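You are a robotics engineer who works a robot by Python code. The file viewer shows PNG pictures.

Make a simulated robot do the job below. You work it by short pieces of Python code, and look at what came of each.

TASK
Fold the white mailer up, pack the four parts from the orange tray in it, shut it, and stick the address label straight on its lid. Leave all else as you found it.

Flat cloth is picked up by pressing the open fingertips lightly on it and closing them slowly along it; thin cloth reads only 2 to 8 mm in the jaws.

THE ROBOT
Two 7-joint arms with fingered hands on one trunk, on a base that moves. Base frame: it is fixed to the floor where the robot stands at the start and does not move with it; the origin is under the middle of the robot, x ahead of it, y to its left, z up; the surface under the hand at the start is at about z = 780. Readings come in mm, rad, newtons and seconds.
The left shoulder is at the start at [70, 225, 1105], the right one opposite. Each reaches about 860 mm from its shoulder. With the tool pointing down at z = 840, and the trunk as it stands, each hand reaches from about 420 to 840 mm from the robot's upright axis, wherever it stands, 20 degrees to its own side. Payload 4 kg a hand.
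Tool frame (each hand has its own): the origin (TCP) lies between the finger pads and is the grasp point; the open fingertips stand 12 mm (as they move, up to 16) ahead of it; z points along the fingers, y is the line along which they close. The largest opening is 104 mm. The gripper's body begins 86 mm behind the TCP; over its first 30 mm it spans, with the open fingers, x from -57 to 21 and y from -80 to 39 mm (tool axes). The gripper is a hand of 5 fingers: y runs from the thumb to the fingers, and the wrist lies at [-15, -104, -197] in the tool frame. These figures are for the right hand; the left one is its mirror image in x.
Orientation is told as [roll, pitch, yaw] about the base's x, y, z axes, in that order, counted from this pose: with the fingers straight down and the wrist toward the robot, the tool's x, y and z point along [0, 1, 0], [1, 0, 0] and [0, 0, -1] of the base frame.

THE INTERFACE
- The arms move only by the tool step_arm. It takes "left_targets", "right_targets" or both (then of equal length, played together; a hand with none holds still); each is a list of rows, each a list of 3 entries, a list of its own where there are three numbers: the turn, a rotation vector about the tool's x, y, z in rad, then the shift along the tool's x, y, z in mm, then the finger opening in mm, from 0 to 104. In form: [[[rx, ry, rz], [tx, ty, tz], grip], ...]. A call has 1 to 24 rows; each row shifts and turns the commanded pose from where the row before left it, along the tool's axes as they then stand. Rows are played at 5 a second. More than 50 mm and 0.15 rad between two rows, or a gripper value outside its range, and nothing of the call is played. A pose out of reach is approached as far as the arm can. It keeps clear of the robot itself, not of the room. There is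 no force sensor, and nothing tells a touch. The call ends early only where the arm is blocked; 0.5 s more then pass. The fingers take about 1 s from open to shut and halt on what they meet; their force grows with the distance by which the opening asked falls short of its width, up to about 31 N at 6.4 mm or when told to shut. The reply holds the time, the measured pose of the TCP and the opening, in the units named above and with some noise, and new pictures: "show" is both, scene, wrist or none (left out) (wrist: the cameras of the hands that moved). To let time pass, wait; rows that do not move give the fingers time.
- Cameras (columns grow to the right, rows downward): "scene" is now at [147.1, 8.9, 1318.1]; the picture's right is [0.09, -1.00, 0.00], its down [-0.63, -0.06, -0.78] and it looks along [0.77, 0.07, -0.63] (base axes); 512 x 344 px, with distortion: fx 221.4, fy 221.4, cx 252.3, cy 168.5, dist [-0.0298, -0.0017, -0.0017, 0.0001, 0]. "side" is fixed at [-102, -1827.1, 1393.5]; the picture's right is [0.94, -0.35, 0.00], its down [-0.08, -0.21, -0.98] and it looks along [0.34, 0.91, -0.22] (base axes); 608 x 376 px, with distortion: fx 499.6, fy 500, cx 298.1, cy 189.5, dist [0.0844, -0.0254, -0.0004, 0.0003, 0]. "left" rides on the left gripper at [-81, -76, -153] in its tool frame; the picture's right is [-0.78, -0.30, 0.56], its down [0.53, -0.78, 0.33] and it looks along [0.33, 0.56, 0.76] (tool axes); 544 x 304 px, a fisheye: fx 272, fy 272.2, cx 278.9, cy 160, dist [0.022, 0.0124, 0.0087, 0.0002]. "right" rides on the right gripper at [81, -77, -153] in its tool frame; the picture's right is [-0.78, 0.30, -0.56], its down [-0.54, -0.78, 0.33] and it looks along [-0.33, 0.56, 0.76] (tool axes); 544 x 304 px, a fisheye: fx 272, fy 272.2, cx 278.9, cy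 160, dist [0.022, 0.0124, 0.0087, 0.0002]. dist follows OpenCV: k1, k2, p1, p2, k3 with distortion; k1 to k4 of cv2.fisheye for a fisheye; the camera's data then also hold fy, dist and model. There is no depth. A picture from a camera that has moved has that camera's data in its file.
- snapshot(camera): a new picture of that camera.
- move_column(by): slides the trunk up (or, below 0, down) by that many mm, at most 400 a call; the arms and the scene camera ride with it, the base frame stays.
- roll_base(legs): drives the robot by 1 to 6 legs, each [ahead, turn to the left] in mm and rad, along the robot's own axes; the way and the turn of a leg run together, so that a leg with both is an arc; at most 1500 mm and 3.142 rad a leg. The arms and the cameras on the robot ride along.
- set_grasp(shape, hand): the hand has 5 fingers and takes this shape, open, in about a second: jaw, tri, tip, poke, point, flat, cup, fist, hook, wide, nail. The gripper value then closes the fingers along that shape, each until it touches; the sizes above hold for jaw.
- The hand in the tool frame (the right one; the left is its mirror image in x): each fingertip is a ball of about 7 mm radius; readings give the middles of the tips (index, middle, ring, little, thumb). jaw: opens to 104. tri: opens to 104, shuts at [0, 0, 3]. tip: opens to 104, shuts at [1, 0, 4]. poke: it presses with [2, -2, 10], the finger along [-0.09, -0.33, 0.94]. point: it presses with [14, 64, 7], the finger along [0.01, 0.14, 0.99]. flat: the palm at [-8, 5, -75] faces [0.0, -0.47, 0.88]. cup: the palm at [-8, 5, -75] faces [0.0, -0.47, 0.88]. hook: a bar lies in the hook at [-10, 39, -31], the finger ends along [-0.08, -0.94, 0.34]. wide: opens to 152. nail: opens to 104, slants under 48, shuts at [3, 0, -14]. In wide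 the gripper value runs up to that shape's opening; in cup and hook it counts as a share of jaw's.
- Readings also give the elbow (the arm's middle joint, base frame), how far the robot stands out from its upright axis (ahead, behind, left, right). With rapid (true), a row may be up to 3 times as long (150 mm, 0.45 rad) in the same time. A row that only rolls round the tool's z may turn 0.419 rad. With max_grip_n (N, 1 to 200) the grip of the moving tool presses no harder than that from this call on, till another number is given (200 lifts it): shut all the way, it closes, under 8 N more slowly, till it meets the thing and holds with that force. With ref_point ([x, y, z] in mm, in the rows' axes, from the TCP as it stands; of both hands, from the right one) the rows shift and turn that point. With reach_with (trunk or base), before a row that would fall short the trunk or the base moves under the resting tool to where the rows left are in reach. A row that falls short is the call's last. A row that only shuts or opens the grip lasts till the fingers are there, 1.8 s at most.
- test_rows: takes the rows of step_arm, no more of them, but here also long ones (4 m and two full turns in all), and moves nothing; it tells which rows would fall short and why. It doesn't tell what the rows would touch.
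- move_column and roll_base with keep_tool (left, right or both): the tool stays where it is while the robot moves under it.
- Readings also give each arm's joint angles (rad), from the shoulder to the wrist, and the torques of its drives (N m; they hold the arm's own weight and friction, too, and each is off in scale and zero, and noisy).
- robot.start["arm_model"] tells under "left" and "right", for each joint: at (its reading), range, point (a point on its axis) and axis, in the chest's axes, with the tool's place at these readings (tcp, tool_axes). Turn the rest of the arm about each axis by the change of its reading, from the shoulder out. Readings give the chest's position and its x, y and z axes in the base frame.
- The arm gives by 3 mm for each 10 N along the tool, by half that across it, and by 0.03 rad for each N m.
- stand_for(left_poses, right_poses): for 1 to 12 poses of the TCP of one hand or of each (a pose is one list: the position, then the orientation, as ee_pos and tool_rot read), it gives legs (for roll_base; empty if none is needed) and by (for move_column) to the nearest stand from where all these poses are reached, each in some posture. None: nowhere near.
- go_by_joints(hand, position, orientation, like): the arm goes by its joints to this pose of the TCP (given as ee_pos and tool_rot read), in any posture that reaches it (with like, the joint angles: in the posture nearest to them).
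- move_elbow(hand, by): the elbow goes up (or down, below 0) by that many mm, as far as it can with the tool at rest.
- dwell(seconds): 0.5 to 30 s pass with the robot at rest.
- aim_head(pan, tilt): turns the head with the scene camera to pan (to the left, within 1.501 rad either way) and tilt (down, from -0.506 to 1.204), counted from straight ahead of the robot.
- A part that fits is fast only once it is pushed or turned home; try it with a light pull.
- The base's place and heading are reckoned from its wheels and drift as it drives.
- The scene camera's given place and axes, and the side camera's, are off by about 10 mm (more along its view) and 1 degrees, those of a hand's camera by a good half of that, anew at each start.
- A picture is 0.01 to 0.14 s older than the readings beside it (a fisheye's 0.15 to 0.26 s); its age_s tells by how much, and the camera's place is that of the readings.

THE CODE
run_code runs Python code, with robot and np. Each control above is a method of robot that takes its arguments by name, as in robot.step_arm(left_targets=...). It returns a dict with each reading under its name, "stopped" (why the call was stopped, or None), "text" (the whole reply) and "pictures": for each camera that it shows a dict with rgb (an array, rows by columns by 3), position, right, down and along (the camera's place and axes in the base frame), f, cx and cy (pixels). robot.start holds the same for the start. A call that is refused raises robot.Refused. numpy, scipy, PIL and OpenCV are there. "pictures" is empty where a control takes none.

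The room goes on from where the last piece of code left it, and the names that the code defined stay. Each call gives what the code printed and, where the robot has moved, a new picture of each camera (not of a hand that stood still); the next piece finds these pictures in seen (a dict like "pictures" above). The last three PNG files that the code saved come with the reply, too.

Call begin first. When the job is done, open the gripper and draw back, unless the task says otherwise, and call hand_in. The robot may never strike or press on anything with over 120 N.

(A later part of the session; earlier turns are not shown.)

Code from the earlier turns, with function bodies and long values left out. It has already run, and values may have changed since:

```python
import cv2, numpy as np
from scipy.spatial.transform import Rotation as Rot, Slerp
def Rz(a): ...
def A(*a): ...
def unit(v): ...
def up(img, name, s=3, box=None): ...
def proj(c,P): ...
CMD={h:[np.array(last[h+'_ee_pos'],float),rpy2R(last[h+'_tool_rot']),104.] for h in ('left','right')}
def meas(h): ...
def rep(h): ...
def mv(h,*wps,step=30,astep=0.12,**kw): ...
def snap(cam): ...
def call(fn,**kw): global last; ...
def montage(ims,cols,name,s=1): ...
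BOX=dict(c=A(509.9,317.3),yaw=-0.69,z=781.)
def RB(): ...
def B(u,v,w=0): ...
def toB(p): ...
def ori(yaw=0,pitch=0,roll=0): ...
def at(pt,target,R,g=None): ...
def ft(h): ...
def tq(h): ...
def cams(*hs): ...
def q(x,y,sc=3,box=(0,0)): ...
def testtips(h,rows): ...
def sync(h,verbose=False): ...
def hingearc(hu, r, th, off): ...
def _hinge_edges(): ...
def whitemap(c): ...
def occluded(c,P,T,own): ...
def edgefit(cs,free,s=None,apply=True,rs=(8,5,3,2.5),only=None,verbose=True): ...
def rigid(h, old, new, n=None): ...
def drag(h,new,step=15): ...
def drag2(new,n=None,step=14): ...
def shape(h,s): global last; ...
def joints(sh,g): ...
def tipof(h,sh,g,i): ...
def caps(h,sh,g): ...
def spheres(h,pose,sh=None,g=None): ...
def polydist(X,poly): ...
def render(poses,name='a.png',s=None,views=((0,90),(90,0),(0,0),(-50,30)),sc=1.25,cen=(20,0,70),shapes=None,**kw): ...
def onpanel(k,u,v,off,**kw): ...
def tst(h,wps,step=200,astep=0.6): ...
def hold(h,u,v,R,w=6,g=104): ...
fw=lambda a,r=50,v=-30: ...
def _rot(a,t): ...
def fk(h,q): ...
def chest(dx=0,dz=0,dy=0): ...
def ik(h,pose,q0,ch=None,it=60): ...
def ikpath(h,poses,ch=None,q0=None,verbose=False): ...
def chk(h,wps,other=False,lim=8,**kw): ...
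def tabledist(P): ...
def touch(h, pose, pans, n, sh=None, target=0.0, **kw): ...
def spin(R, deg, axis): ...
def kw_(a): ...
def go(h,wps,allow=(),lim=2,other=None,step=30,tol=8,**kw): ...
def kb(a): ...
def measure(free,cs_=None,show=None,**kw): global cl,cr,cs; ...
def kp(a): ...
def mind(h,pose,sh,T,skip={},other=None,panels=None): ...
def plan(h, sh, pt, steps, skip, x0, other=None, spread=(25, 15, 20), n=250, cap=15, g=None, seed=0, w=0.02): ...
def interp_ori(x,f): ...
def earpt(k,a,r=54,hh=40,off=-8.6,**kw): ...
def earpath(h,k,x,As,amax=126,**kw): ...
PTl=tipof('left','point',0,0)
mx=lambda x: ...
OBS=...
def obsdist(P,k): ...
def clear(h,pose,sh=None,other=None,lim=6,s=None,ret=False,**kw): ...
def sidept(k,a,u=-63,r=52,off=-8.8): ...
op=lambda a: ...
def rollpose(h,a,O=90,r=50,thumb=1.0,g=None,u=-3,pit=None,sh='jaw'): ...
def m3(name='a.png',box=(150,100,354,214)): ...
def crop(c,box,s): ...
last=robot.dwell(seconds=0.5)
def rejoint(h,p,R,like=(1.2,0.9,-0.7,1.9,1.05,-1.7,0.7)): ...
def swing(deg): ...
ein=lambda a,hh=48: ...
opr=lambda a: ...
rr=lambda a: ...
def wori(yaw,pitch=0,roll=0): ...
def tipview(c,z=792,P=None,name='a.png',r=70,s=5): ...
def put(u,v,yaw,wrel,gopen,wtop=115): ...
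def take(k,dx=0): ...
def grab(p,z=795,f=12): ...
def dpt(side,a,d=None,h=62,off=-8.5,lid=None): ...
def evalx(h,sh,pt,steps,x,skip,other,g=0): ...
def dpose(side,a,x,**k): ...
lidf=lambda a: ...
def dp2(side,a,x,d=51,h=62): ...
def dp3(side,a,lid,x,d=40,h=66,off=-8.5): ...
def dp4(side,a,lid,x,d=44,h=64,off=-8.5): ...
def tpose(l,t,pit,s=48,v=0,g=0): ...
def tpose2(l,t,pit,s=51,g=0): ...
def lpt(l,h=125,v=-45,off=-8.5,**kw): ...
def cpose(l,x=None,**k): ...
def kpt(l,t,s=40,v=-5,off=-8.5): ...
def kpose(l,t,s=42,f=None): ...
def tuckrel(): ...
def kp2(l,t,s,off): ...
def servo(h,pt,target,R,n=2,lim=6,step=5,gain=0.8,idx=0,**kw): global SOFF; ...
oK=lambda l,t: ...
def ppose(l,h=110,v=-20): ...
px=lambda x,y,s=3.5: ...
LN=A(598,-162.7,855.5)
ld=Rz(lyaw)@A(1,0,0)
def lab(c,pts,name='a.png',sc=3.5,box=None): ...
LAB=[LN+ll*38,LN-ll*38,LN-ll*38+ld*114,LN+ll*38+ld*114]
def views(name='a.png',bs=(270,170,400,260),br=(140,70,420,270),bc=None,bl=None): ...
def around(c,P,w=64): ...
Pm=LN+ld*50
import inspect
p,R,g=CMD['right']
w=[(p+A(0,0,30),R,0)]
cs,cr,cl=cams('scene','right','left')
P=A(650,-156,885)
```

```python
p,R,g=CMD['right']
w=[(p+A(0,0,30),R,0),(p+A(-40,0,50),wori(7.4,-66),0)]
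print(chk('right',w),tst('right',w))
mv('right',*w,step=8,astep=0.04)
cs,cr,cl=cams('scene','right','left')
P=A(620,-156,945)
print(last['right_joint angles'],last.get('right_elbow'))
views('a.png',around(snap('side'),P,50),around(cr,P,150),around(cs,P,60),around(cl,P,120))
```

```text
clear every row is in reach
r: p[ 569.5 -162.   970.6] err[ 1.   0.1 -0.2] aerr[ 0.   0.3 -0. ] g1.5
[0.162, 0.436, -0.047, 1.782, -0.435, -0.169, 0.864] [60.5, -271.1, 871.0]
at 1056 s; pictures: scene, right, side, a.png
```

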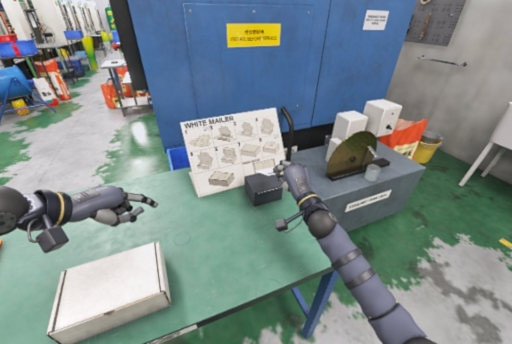

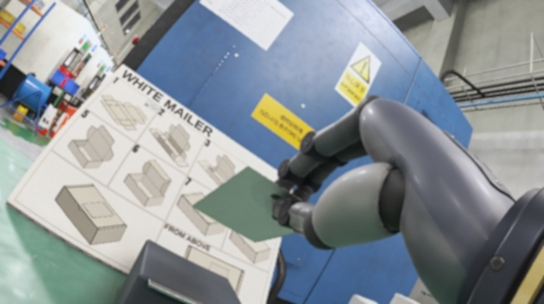

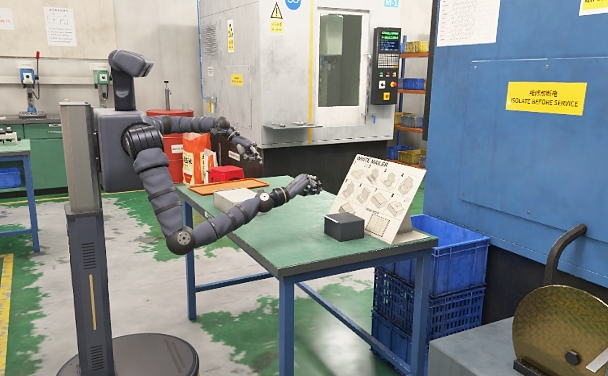

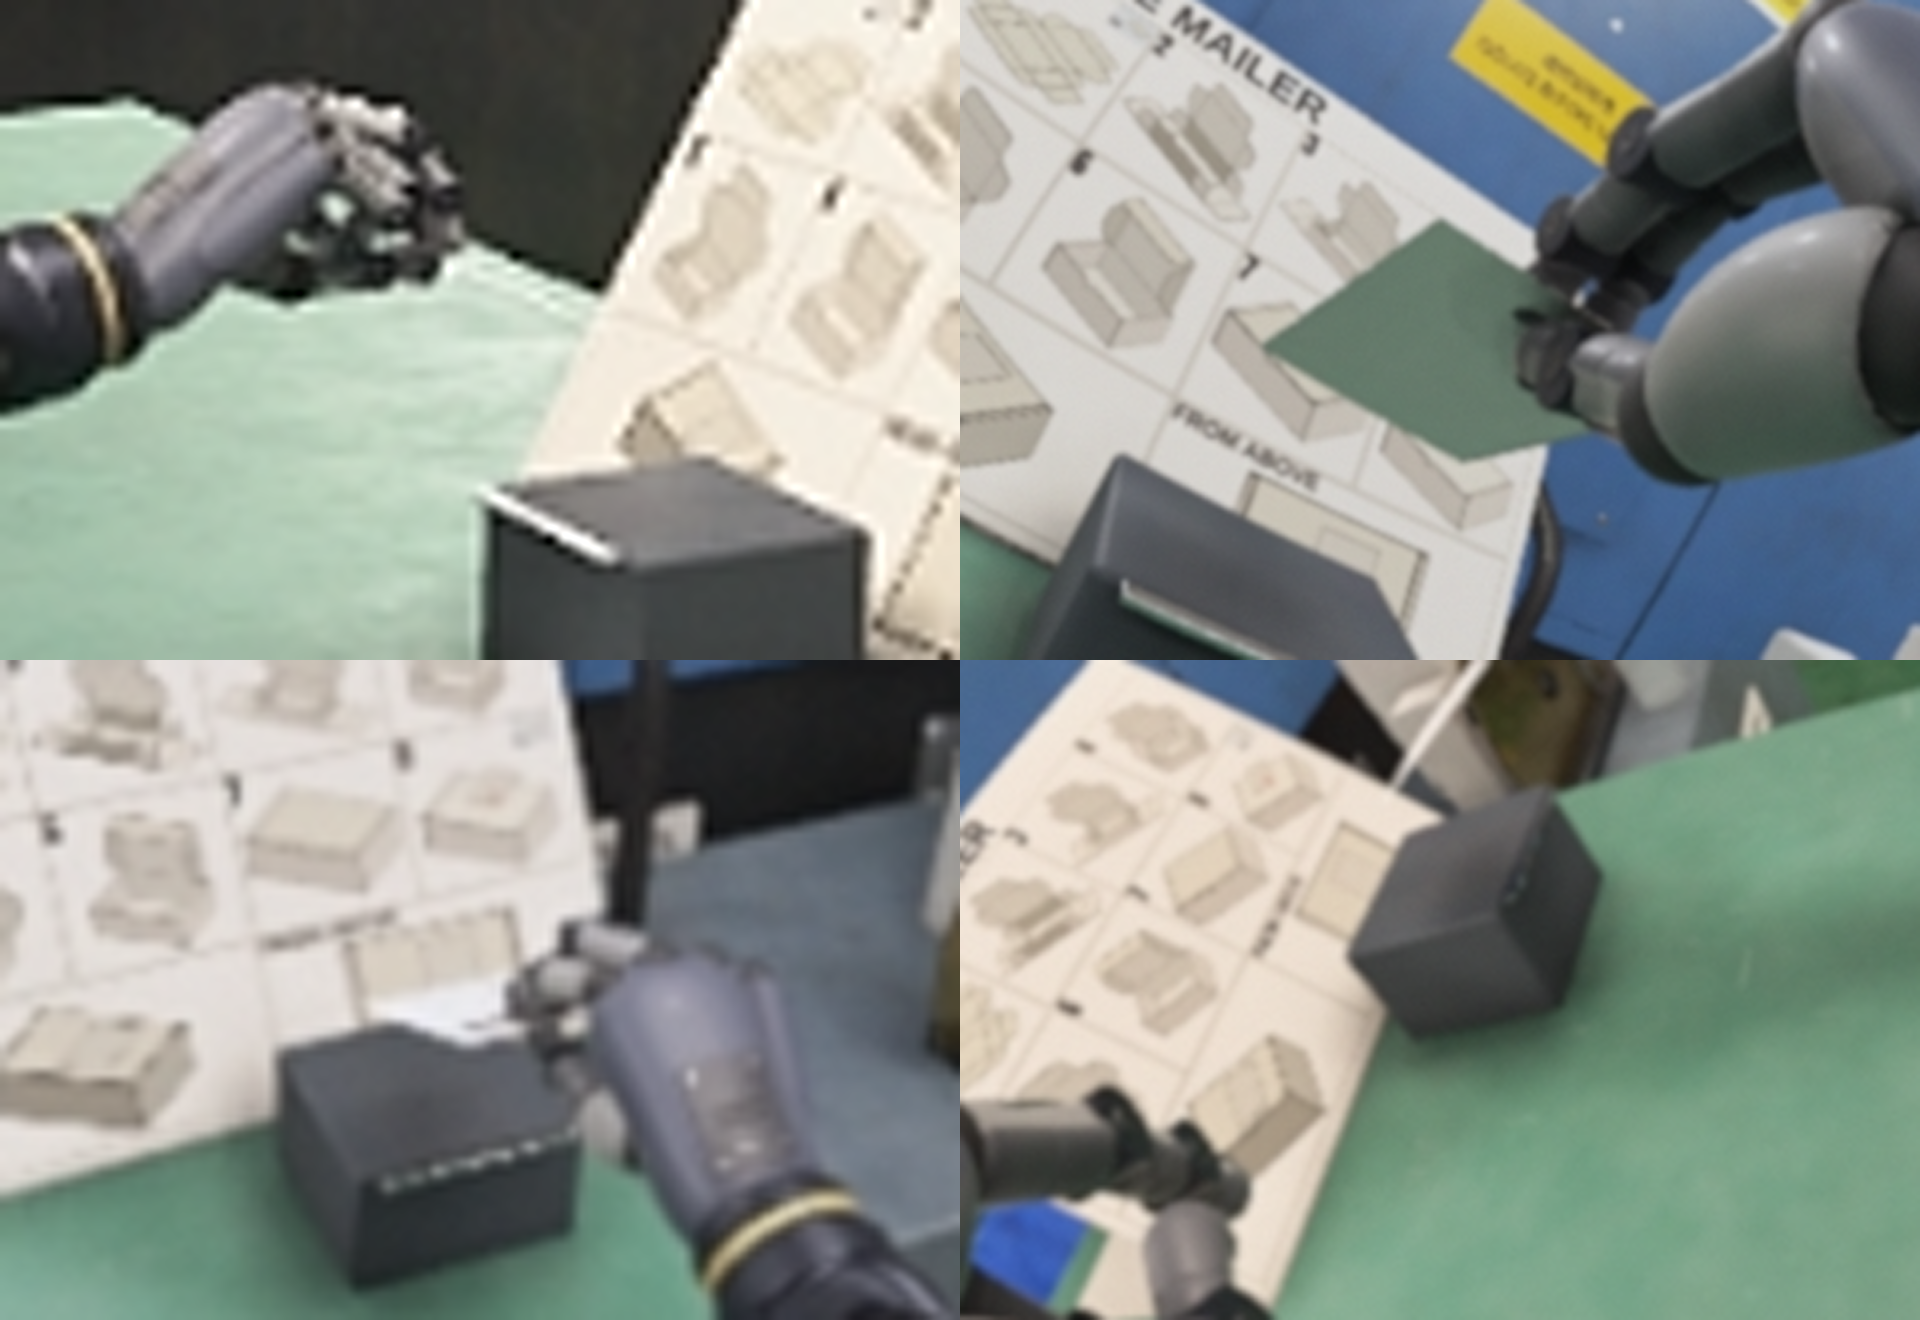

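```python
from scipy.optimize import least_squares
from scipy.ndimage import map_coordinates
up(cr,'b.png',8,(180,150,320,255))
print(meas('right'))
print(ft('right'))
print(LAB)
```

```text
(array([ 569.5, -162. ,  970.6]), array([[-0.128,  0.408,  0.904],
       [ 0.992,  0.052,  0.118],
       [ 0.001,  0.912, -0.411]]))
[[  8.5   6.9   3.2]
 [ -9.    6.7   2.7]
 [-24.6  -5.1 -64.7]
 [-36.5  -4.9 -70.6]
 [  0.4  -5.2   2.4]]
[array([ 593.106, -125.016,  855.5  ]), array([ 602.894, -200.384,  855.5  ]), array([ 715.945, -185.701,  855.5  ]), array([ 706.156, -110.334,  855.5  ])]
at 1056 s; pictures: b.png
```

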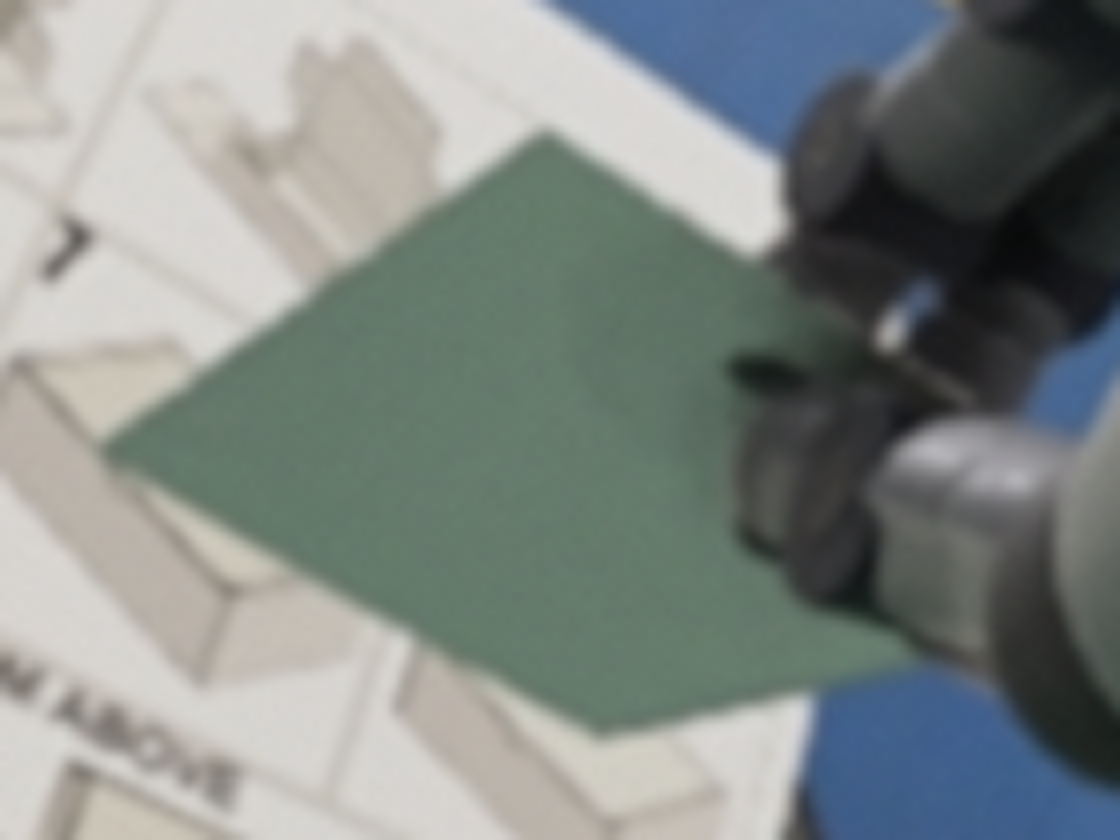

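```python
def px(X,Y,s=8,o=(180,150)): return A((X+.5)/s-.5+o[0],(Y+.5)/s-.5+o[1])
pm,Rm=meas('right')
def labT(x,W=76,L=114):
    # corners in tool frame: NL,NR,FR,FL ; x=(rx,ry,rz deg, near-edge centre xyz)
    Rl=Rot.from_rotvec(np.radians(x[:3])).as_matrix(); c=np.array(x[3:6])
    return np.array([c+Rl@A(a,0,b) for a,b in ((W/2,0),(-W/2,0),(-W/2,L),(W/2,L))]),Rl
def ldist(c,P,Q,q):
    uv=proj(c,np.array([P+(Q-P)*t for t in np.linspace(0,1,60)])); i=np.argmin(np.linalg.norm(uv-q,axis=1)); i=min(max(i,1),58); d=unit(uv[i+1]-uv[i-1]); e=q-uv[i]; return d[0]*e[1]-d[1]*e[0]
def res(x,free=False):
    W,L=(x[6],x[7]) if free else (76,114)
    C,Rl=labT(x,W,L); Cw=pm+C@Rm.T; uv=proj(cr,Cw)
    r=list(uv[0]-px(546,125))+list(uv[3]-px(100,457))+list(uv[2]-px(600,743))
    r+=[ldist(cr,Cw[0],Cw[1],px(770,265)),ldist(cr,Cw[0],Cw[1],px(970,400)),ldist(cr,Cw[1],Cw[2],px(810,692)),ldist(cr,Cw[1],Cw[2],px(925,661))]
    r+=[0.3*(Rl[:,1]@(A(0,0.8,3)-x[3:6]))]
    if free: r+=[(W-76)*0.1,(L-114)*0.1]
    return r
s=least_squares(res,[0,0,0,0,0,-10]); print(np.round(s.x,1),np.round(s.fun,2)); XL=s.x
s=least_squares(res,[0,0,0,0,0,-10,76,114],args=(True,)); print(np.round(s.x,1),np.round(s.fun,2))
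C,Rl=labT(XL); print(np.round(C,1)); Cw=pm+C@Rm.T
montage([lab(cr,[list(Cw)+[Cw[0]]],None,6,(170,140,330,250)),lab(cs,[list(Cw)+[Cw[0]]],None,12,(240,145,320,200)),lab(snap('side'),[list(Cw)+[Cw[0]]],None,12,(280,160,360,215)),lab(cl,[list(Cw)+[Cw[0]]],None,6,(384,0,544,110))],2,'a.png')
print(around(cl,P,120))
```

```text
[ 2.4 -0.1  0.7  2.2  3.7 -8.3] [ 0.25 -0.33 -0.48 -0.05  0.51  0.01 -0.49 -0.08 -0.03  0.06 -0.72]
[  1.7  -0.7   1.    4.3   1.4 -12.2  73.9 114.8] [ 0.21 -0.36 -0.08  0.16  0.11 -0.13 -0.44  0.01 -0.1   0.08 -0.02 -0.21  0.08]
[[ 40.2   4.2  -8.3]
 [-35.8   3.3  -8.4]
 [-36.   -1.6 105.5]
 [ 40.   -0.6 105.6]]
(197, 0, 437, 164)
at 1056 s; pictures: a.png
```

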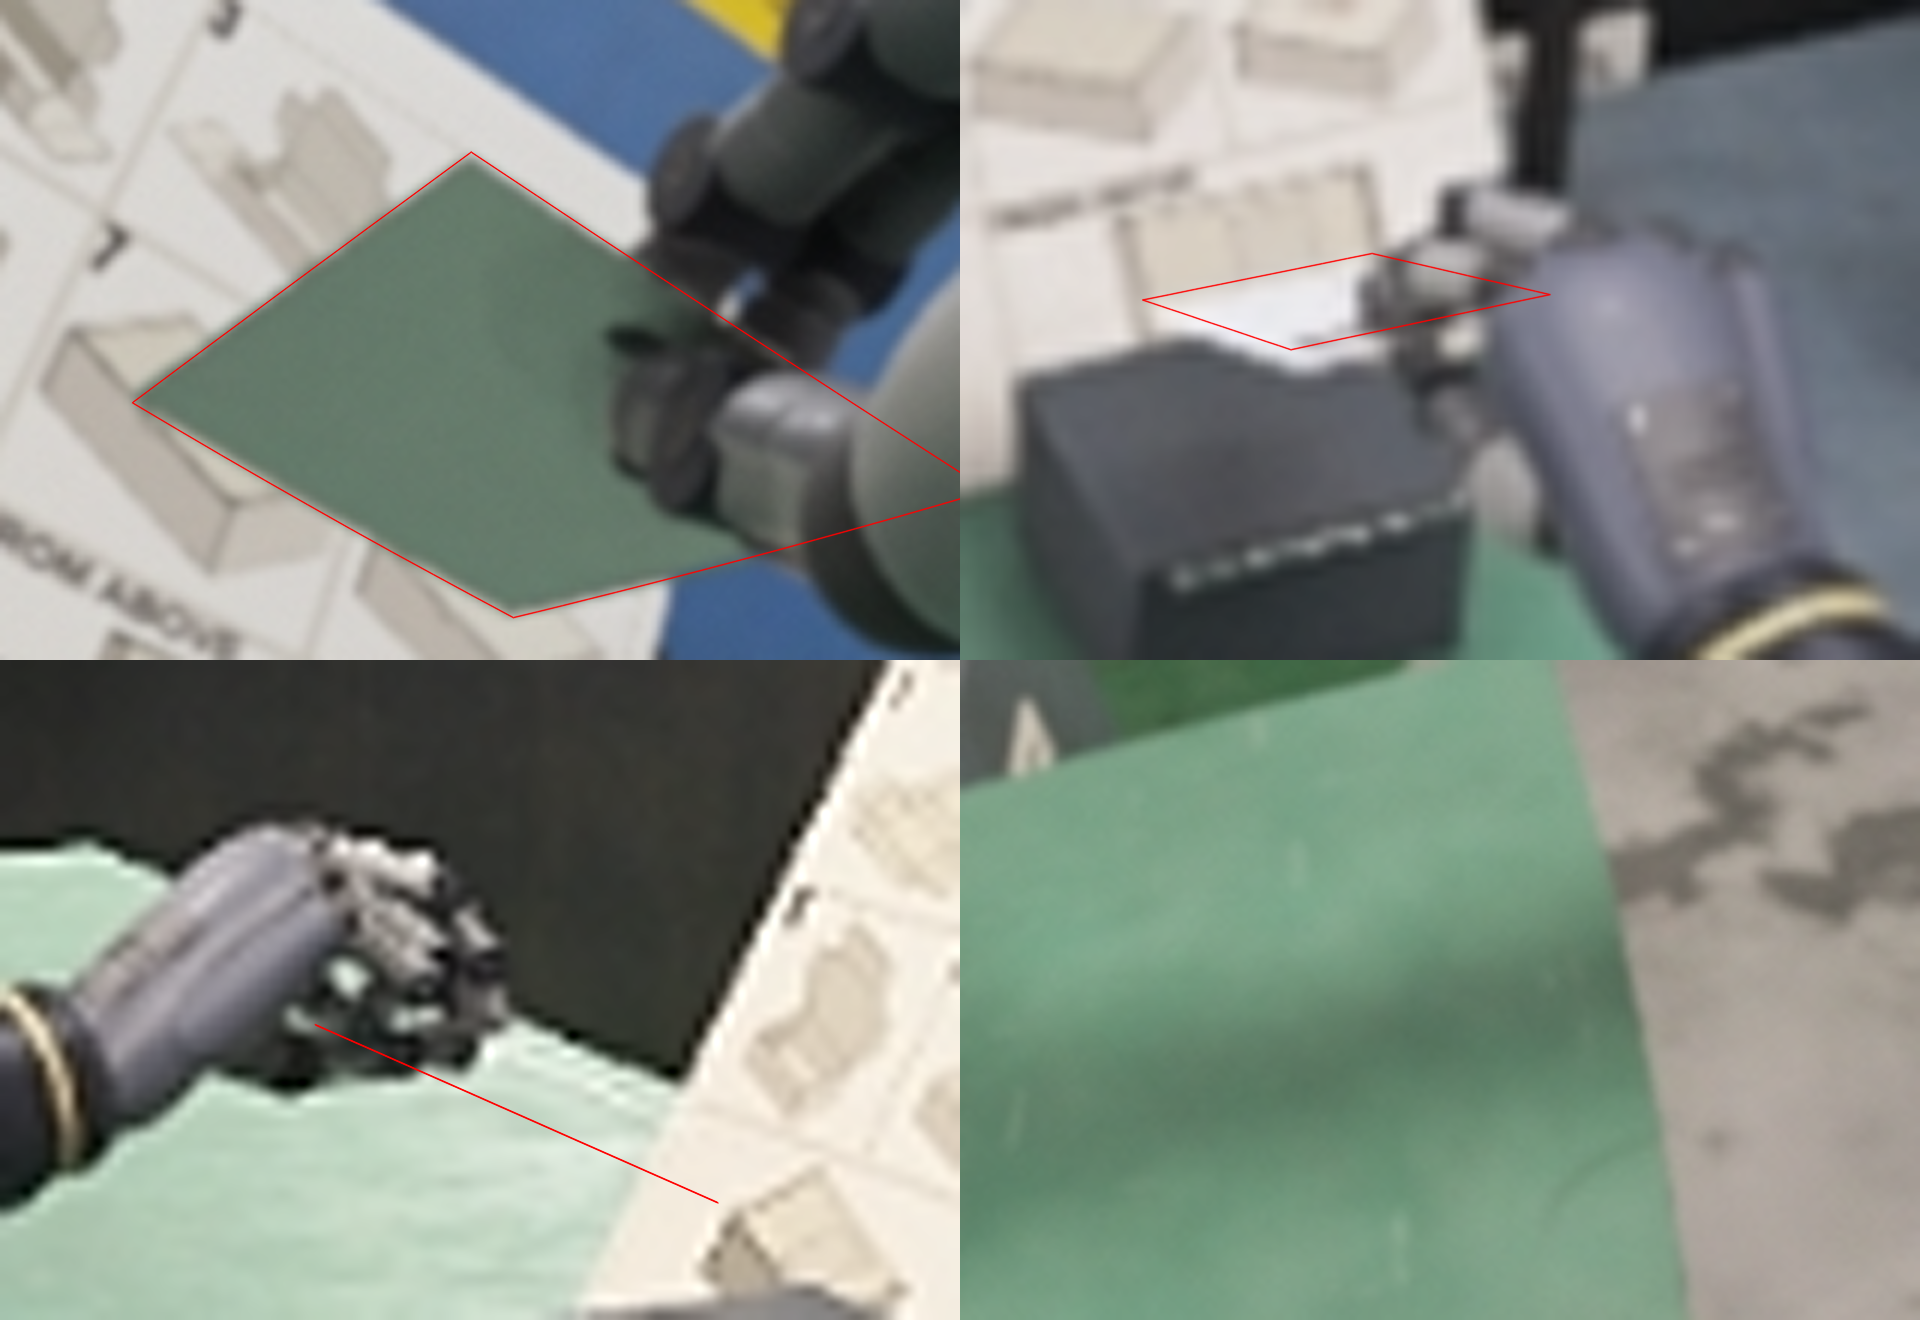

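```python
N,Ps,rs_=spheres('right',(np.zeros(3),np.eye(3),0))
for n,p_,r_ in zip(N,Ps,rs_): print(n,np.round(p_,0),r_,end=' | ')
print()
for pitch in (-60,-66,-70,-75,-80,-85):
    R=wori(0,pitch); Q=Ps@R.T
    # pinch at u=-48 ; lid spans u>-78
    u=Q[:,0]-48; need=[]
    for n,uu,zz,r_ in zip(N,u,Q[:,2],rs_):
        d=max(0,-78-uu)
        if d<r_: need.append((np.sqrt(r_**2-d**2)-zz,n))
    h,n=max(need); wr=R@A(-15,-104,-197)
    print(pitch,round(h,1),n,'label incl',round(np.degrees(np.arcsin((h+2)/103)),1),'natural',90+pitch+2.4,'wrist u,w',round(wr[0]-48),round(wr[2]+74+h))
print(OBS)
print({k:v for k,v in last.items() if k not in ('pictures','text')})
```

```text
i1 [ 12.  30. -80.] 10.0 | i1 [ 12.  28. -75.] 10.0 | i1 [ 11.  27. -70.] 10.0 | i1 [ 11.  25. -64.] 10.0 | i1 [ 11.  23. -59.] 10.0 | i1 [ 10.  22. -54.] 10.0 | i1 [ 10.  20. -49.] 10.0 | i1 [ 10.  18. -43.] 10.0 | i1 [  9.  17. -38.] 10.0 | i1 [  9.  15. -33.] 10.0 | i2 [  9.  15. -33.] 8.5 | i2 [  9.  14. -28.] 8.5 | i2 [  9.  13. -23.] 8.5 | i2 [  9.  11. -18.] 8.5 | i2 [  9.  10. -13.] 8.5 | i2 [ 9.  9. -8.] 8.5 | i3 [ 9.  9. -8.] 7.2 | i3 [ 9.  6. -2.] 7.2 | i3 [9. 3. 4.] 7.2 | palm [   1.  -50. -126.] 13.0 | palm [   2.  -46. -123.] 13.0 | palm [   2.  -41. -121.] 13.0 | palm [   3.  -37. -118.] 13.0 | palm [   4.  -32. -116.] 13.0 | palm [   4.  -28. -113.] 13.0 | palm [   5.  -23. -111.] 13.0 | palm [   5.  -19. -108.] 13.0 | palm [   6.  -14. -106.] 13.0 | palm [   7.  -10. -103.] 13.0 | palm [   7.   -6. -100.] 13.0 | palm [  8.  -1. -98.] 13.0 | palm [  8.   3. -95.] 13.0 | palm [  9.   8. -93.] 13.0 | palm [ 10.  12. -90.] 13.0 | palm [ 10.  17. -88.] 13.0 | palm [ 11.  21. -85.] 13.0 | palm [ 11.  26. -83.] 13.0 | palm [ 12.  30. -80.] 13.0 | m1 [-11.  33. -78.] 10.0 | m1 [-11.  33. -73.]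 10.0 | m1 [-11.  33. -68.] 10.0 | m1 [-11.  33. -62.] 10.0 | m1 [-11.  33. -57.] 10.0 | m1 [-11.  32. -52.] 10.0 | m1 [-11.  32. -47.] 10.0 | m1 [-11.  32. -41.] 10.0 | m1 [-11.  32. -36.] 10.0 | m1 [-11.  32. -31.] 10.0 | m2 [-11.  32. -31.] 8.5 | m2 [-11.  29. -27.] 8.5 | m2 [-11.  26. -23.] 8.5 | m2 [-10.  23. -18.] 8.5 | m2 [-10.  20. -14.] 8.5 | m2 [-10.  17. -10.] 8.5 | m2 [-10.  14.  -6.] 8.5 | m3 [-10.  14.  -6.] 7.2 | m3 [-10.   8.  -2.] 7.2 | m3 [-9.  3.  3.] 7.2 | palm [ -13.  -50. -126.] 13.0 | palm [ -13.  -46. -123.] 13.0 | palm [ -12.  -41. -121.] 13.0 | palm [ -12.  -37. -118.] 13.0 | palm [ -12.  -33. -116.] 13.0 | palm [ -12.  -28. -113.] 13.0 | palm [ -12.  -24. -111.] 13.0 | palm [ -12.  -19. -108.] 13.0 | palm [ -12.  -15. -106.] 13.0 | palm [ -12.  -11. -103.] 13.0 | palm [ -12.   -6. -101.] 13.0 | palm [-12.  -2. -98.] 13.0 | palm [-12.   2. -96.] 13.0 | palm [-12.   7. -93.] 13.0 | palm [-11.  11. -91.] 13.0 | palm [-11.  16. -88.] 13.0 | palm [-11.  20. -86.] 13.0 | palm [-11.  24. -83.] 13.0 | palm [-11.  29. -81.] 13.0 | palm [-11.  33. -78.] 13.0 | r1 [-32.  30. -82.] 10.0 | r1 [-31.  30. -77.] 10.0 | r1 [-31.  29. -72.] 10.0 | r1 [-30.  29. -67.] 10.0 | r1 [-30.  28. -62.] 10.0 | r1 [-29.  28. -57.] 10.0 | r1 [-29.  27. -52.] 10.0 | r1 [-28.  27. -47.] 10.0 | r1 [-28.  26. -42.] 10.0 | r1 [-27.  26. -37.] 10.0 | r2 [-27.  26. -37.] 8.5 | r2 [-27.  21. -38.] 8.5 | r2 [-27.  16. -38.] 8.5 | r2 [-26.  10. -39.] 8.5 | r2 [-26.   5. -39.] 8.5 | r2 [-26.   0. -40.] 8.5 | r3 [-26.   0. -40.] 7.2 | r3 [-26.  -2. -45.] 7.2 | r3 [-25.  -5. -50.] 7.2 | r3 [-25.  -7. -55.] 7.2 | palm [ -25.  -50. -126.] 13.0 | palm [ -26.  -46. -124.] 13.0 | palm [ -26.  -41. -121.] 13.0 | palm [ -26.  -37. -119.] 13.0 | palm [ -27.  -32. -116.] 13.0 | palm [ -27.  -28.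 -114.] 13.0 | palm [ -27.  -23. -111.] 13.0 | palm [ -28.  -19. -109.] 13.0 | palm [ -28.  -14. -106.] 13.0 | palm [ -29.  -10. -104.] 13.0 | palm [ -29.   -6. -102.] 13.0 | palm [-29.  -1. -99.] 13.0 | palm [-30.   3. -97.] 13.0 | palm [-30.   8. -94.] 13.0 | palm [-30.  12. -92.] 13.0 | palm [-31.  17. -89.] 13.0 | palm [-31.  21. -87.] 13.0 | palm [-32.  26. -84.] 13.0 | palm [-32.  30. -82.] 13.0 | l1 [-47.  22. -88.] 10.0 | l1 [-46.  22. -83.] 10.0 | l1 [-46.  21. -78.] 10.0 | l1 [-45.  20. -72.] 10.0 | l1 [-44.  20. -67.] 10.0 | l1 [-43.  20. -62.] 10.0 | l1 [-42.  19. -56.] 10.0 | l1 [-42.  18. -51.] 10.0 | l1 [-41.  18. -46.] 10.0 | l2 [-41.  18. -46.] 8.5 | l2 [-40.  13. -46.] 8.5 | l2 [-40.   8. -47.] 8.5 | l2 [-39.   3. -48.] 8.5 | l2 [-38.  -2. -48.] 8.5 | l3 [-38.  -2. -48.] 7.2 | l3 [-37.  -5. -54.] 7.2 | l3 [-36.  -8. -61.] 7.2 | palm [ -34.  -50. -126.] 13.0 | palm [ -35.  -46. -124.] 13.0 | palm [ -36.  -41. -121.] 13.0 | palm [ -37.  -36. -119.] 13.0 | palm [ -37.  -32. -116.] 13.0 | palm [ -38.  -28. -114.] 13.0 | palm [ -39.  -23. -112.] 13.0 | palm [ -40.  -18. -109.] 13.0 | palm [ -41.  -14. -107.] 13.0 | palm [ -41.  -10. -105.] 13.0 | palm [ -42.   -5. -102.] 13.0 | palm [ -43.   -0. -100.] 13.0 | palm [-44.   4. -98.] 13.0 | palm [-45.   8. -95.] 13.0 | palm [-45.  13. -93.] 13.0 | palm [-46.  18. -90.] 13.0 | palm [-47.  22. -88.] 13.0 | t1 [  5. -30. -95.] 16.0 | t1 [  5. -30. -90.] 16.0 | t1 [  5. -29. -84.] 16.0 | t1 [  4. -29. -79.] 16.0 | t1 [  4. -29. -74.] 16.0 | t1 [  4. -28. -68.] 16.0 | t1 [  4. -28. -63.] 16.0 | t1 [  3. -28. -57.] 16.0 | t2 [  3. -27. -48.] 9.5 | t2 [  3. -25. -43.] 9.5 | t2 [  2. -23. -38.] 9.5 | t2 [  2. -20. -32.] 9.5 | t2 [  2. -18. -27.] 9.5 | t2 [  1. -16. -22.] 9.5 | t2 [  1. -14. -17.] 9.5 | t3 [  1. -14. -17.]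 7.8 | t3 [  1. -12. -12.] 7.8 | t3 [  0. -10.  -7.] 7.8 | t3 [ 0. -9. -2.] 7.8 | t3 [ 0. -7.  3.] 7.8 | wrist [ -15.  -55. -135.] 35.0 | wrist [ -15.  -58. -139.] 35.0 | wrist [ -15.  -62. -143.] 35.0 | wrist [ -15.  -65. -148.] 35.0 | wrist [ -15.  -68. -152.] 35.0 | wrist [ -15.  -72. -156.] 35.0 | wrist [ -15.  -75. -160.] 35.0 | ball [ -15. -104. -197.] 50.0 | ball [ -15. -104. -198.] 50.0 | cam [  85.  -84. -163.] 25.0 | cam [  88.  -88. -168.] 25.0 | cam [  90.  -92. -174.] 25.0 | brk [   0.  -82. -168.] 11.0 | brk [   5.  -82. -168.] 11.0 | brk [  10.  -82. -168.] 11.0 | brk [  15.  -83. -168.] 11.0 | brk [  20.  -83. -168.] 11.0 | brk [  25.  -83. -167.] 11.0 | brk [  30.  -83. -167.] 11.0 | brk [  35.  -84. -167.] 11.0 | brk [  40.  -84. -167.] 11.0 | brk [  45.  -84. -167.] 11.0 | brk [  50.  -84. -167.] 11.0 | brk [  55.  -85. -167.] 11.0 | brk [  60.  -85. -167.] 11.0 | brk [  65.  -85. -166.] 11.0 | brk [  70.  -85. -166.] 11.0 | brk [  75.  -86. -166.] 11.0 | brk [  80.  -86. -166.] 11.0 | brk [  85.  -86. -166.] 11.0 | 
-60 15.4 t3 label incl 9.7 natural 32.4 wrist u,w -271 98
-66 15.4 t3 label incl 9.7 natural 26.4 wrist u,w -270 75
-70 17.2 t2 label incl 10.7 natural 22.4 wrist u,w -269 61
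-75 20.1 t2 label incl 12.4 natural 17.4 wrist u,w -265 45
-80 22.8 t2 label incl 13.9 natural 12.4 wrist u,w -260 29
-85 26.1 t2 label incl 15.8 natural 7.4 wrist u,w -253 14
{'tray': ([(680, 775), (625, 970), (210, 850), (268, 645)], 812), 'disp': ([(598, -85), (760, -70), (785, -235), (620, -255)], 856), 'card': ([(728, 112), (935, 150), (1010, -280), (812, -322)], 1060)}
{'stopped': None, 'clock': 1055.9, 'left_ee_pos': [416.3, 243.7, 1001.5], 'left_tool_rot': [-0.003, -0.261, -0.773], 'left_grip_width': 0.0, 'left_shape': 'point', 'left_fingertips': [[-14.4, 63.2, -1.2], [9.2, -8.4, -57.9], [24.1, -10.2, -62.0], [37.6, -10.3, -66.4], [-18.1, 31.3, -27.3]], 'left_joint angles': [1.487, 0.927, -1.459, 1.901, 1.454, -0.724, 0.11], 'left_joint torques': [15.18, 0.49, 8.55, 0.33, -0.02, 0.83, 0.07], 'left_elbow': [98.0, 580.6, 1147.4], 'right_ee_pos': [569.5, -162.0, 970.6], 'right_tool_rot': [0.003, -1.147, 0.126], 'right_grip_width': 1.5, 'right_shape': 'tri', 'right_fingertips': [[8.5, 6.9, 3.2], [-9.0, 6.7, 2.7], [-24.6, -5.1, -64.7], [-36.5, -4.9, -70.6], [0.4, -5.2, 2.4]], 'right_joint angles': [0.162, 0.436, -0.047, 1.782, -0.435, -0.169, 0.864], 'right_joint torques': [10.68, 5.99, 3.43, 7.18, -0.08, 0.71, 0.06], 'right_elbow': [60.5, -271.1, 871.0], "right joints allow a turn about the tool's z of": [0.698, -5.061], 'trunk travel left (down, up)': [-659.0, 281.0], 'robot x, y, heading': [-124.9, 69.2, 0.126], 'stands out': [674.0, 270.0, 546.0, 430.0], 'chest position': [-124.2, 69.4, 1164.1], 'chest axes': [[0.9921, 0.1253, -0.0002], [-0.1253, 0.9921, 0.0001], [0.0002, -0.0001, 1.0]], 'head pan, tilt': [-0.351, 0.599]}
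at 1056 s; pictures: none, as the robot has not moved
```

```python
def virt(uc,vc,dyaw=0):
    x,y,hd=last['robot x, y, heading']; c0=A(x,y,0); c1=B(uc,vc,0)*A(1,1,0); Rr=Rz(np.degrees(hd)-BOX['yaw']-dyaw) if isinstance(BOX,dict) else None
    return lambda ps:[(c0+Rr@(p-c1),Rr@R,g) for p,R,g in ps]
print(BOX,PTl)
PIN=A(0,0.8,3)
Rr_=ori(0,-70)
rp=[at(PIN,B(-48,-22,w),Rr_,0) for w in (190,130,92)]+[at(PIN,B(-110,-22,95),Rr_,0)]
for uc,vc in ((-660,70),(-620,70),(-660,120),(-620,20)):
    f=virt(uc,vc)
    print(uc,vc,'R',ikpath('right',f(rp)))
    for o in ((-50,-5,0),(-70,-5,0),(-70,10,0),(-90,0,0)):
        lp=[at(PTl,B(42,-20,w),ori(*o),0) for w in (160,80)]
        print('   L',o,ikpath('left',f(lp)))
for o in ((-50,-5,0),(-70,-5,0),(-70,10,0),(-90,0,0)):
    print(o,clear('left',at(PTl,B(42,-20,82),ori(*o),0),other=rp[2],lim=25))
```

```text
{'c': array([382. , 324.6]), 'yaw': 10.2, 'z': 781.0} [-15.  62.   0.]
-660 70 R 0/0.36 0/0.62 0/0.71 0/0.65
   L (-50, -5, 0) 0/0.62 0/0.58
   L (-70, -5, 0) 0/0.46 0/0.40
   L (-70, 10, 0) 1/0.05 8/0.20
   L (-90, 0, 0) 43/0.30 52/0.30
-620 70 R 0/0.38 0/0.61 0/0.72 0/0.56
   L (-50, -5, 0) 0/0.70 0/0.67
   L (-70, -5, 0) 0/0.61 0/0.56
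   L (-70, 10, 0) 0/0.44 0/0.41
   L (-90, 0, 0) 0/0.20 95/0.00
-660 120 R 0/0.34 0/0.12 0/0.17 0/0.24
   L (-50, -5, 0) 0/0.48 0/0.45
   L (-70, -5, 0) 0/0.32 0/0.23
   L (-70, 10, 0) 18/0.00 24/0.00
   L (-90, 0, 0) 57/0.24 66/0.24
-620 20 R 0/0.50 0/0.62 0/0.66 0/0.63
   L (-50, -5, 0) 0/0.83 0/0.79
   L (-70, -5, 0) 0/0.72 0/0.67
   L (-70, 10, 0) 0/0.57 0/0.54
   L (-90, 0, 0) 0/0.43 0/0.25
(-50, -5, 0) lid:i3/-0.4/out
(-70, -5, 0) lid:i3/-0.4/out
(-70, 10, 0) lid:i3/-0.4/out
(-90, 0, 0) lid:i3/-0.4/out
at 1056 s; pictures: none, as the robot has not moved
```

```python
x,y,hd=last['robot x, y, heading']; t=B(-630,40,0)[:2]; d=t-A(x,y); h1=np.arctan2(-d[1],-d[0]); 
legs=[[0,float(h1-hd)],[float(-np.linalg.norm(d)),0],[0,float(np.radians(BOX['yaw'])-h1)]]; print(legs)
r=call('roll_base',legs=legs); print(r['stopped'],r['robot x, y, heading'])
sync('left'); sync('right')
r=call('aim_head',pan=-0.05,tilt=0.65)
cs,cr,cl=cams('scene','right','left')
print(rep('right'),rep('left'),toB(CMD['right'][0]),toB(CMD['left'][0]))
print(proj(cs,B(0,0,74)))
u,v=proj(cs,B(0,0,74))[0].astype(int); SB=(u-100,v-57,u+104,v+57); m3('a.png',SB)
```

```text
[[0, -1.1160448939993146], [-219.13079852562404, 0], [0, 1.1680684777027361]]
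None [-244.4, 261.2, 0.175]
r: p[455.2  66.2 969.4] err[-0.9  0.5 -0.1] aerr[ 0.  -0.1 -0.1] g1.4 l: p[ 281.9  462.  1001.2] err[-0.4 -0.5  0.7] aerr[ 0.  0. -0.] g0.0 [  27.034 -267.941  188.549] [-73.713 153.416 219.532]
[[256.13  206.431]]
at 1066 s; pictures: scene, right, left, side, a.png
```

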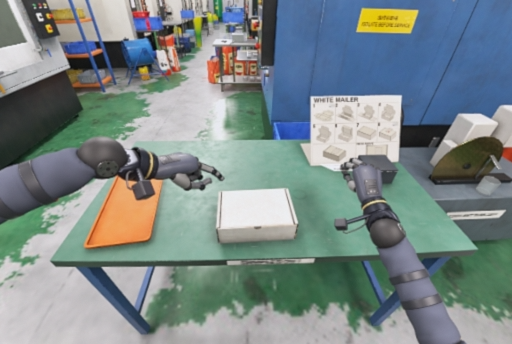

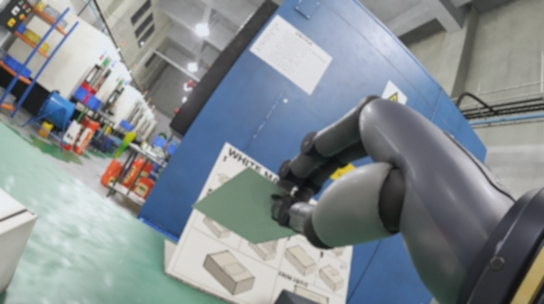

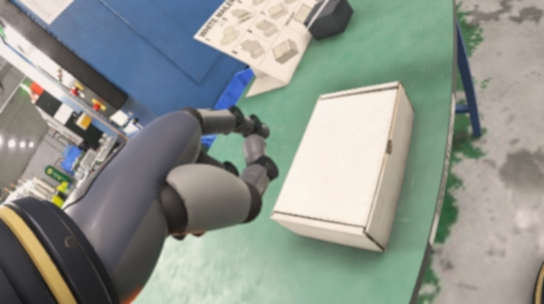

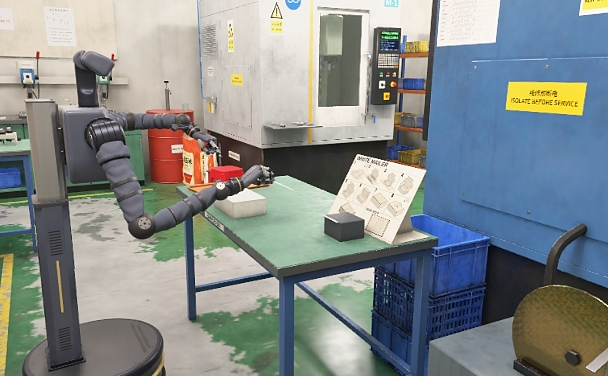

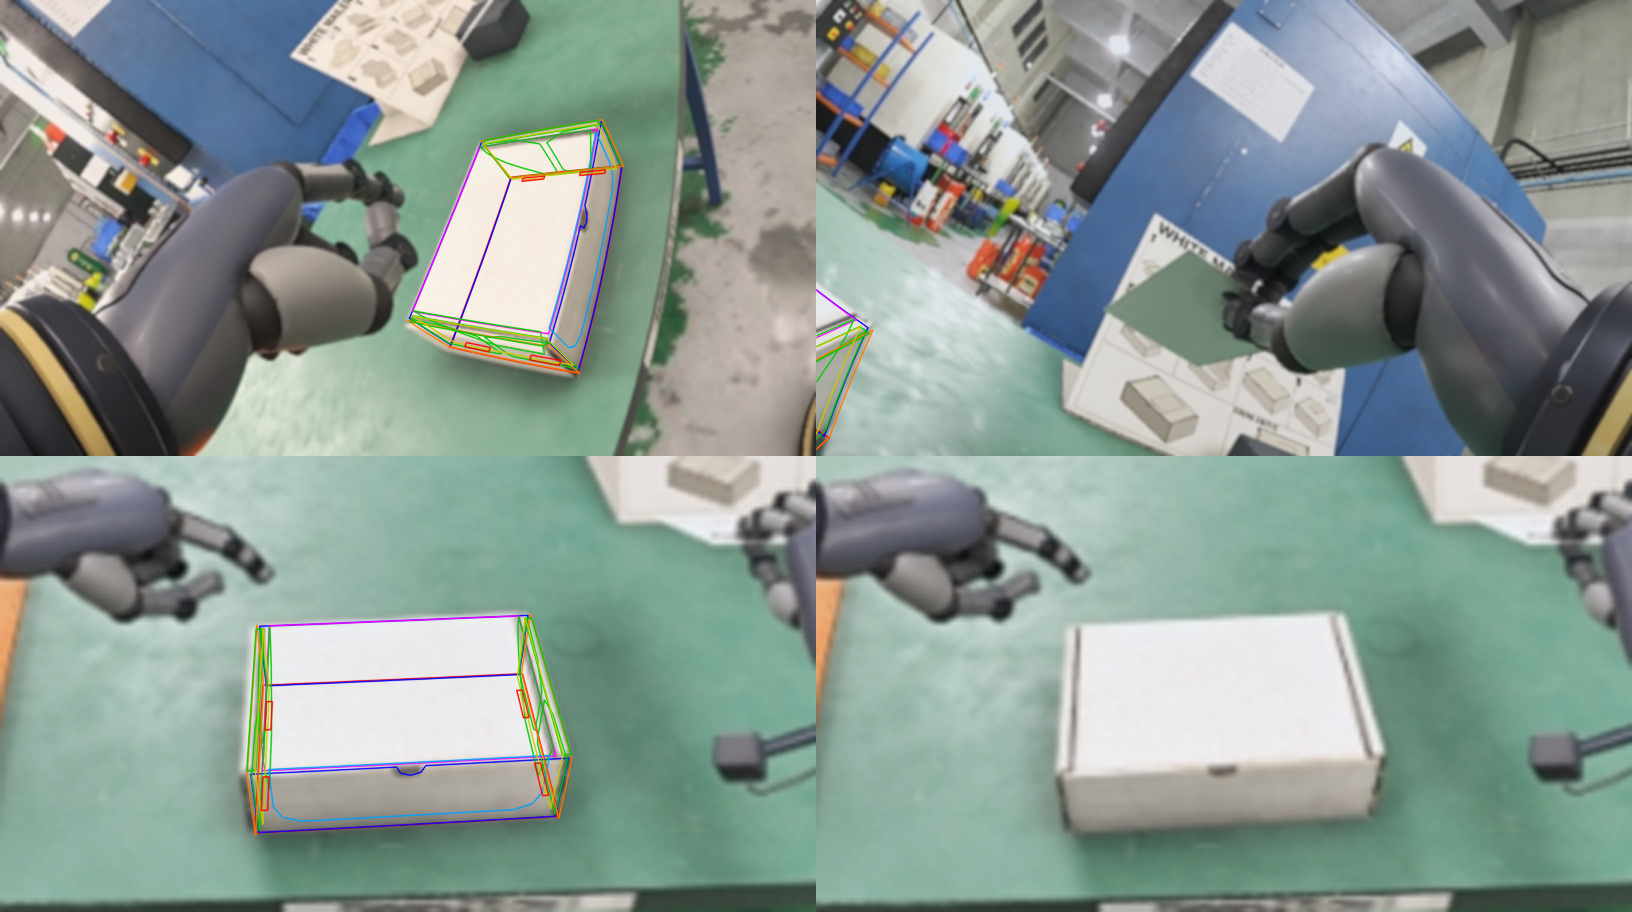

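```python
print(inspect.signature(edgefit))
def boxpoly():
    top_=[B(u,v,75) for u,v in ((-77.5,119),(-77.5,-119),(77.5,-119),(77.5,119),(-77.5,119))]
    return [top_,[B(-77.5,119,75),B(-77.5,119,0),B(-77.5,-119,0),B(-77.5,-119,75)],[B(-77.5,119,0),B(77.5,119,0),B(77.5,119,75)]]
up(cl,'b.png',8,(260,70,430,265))
up(cs,'c.png',14,(205,178,310,252))
```

```text
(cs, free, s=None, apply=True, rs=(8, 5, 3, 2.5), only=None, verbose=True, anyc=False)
at 1066 s; pictures: b.png, c.png
```

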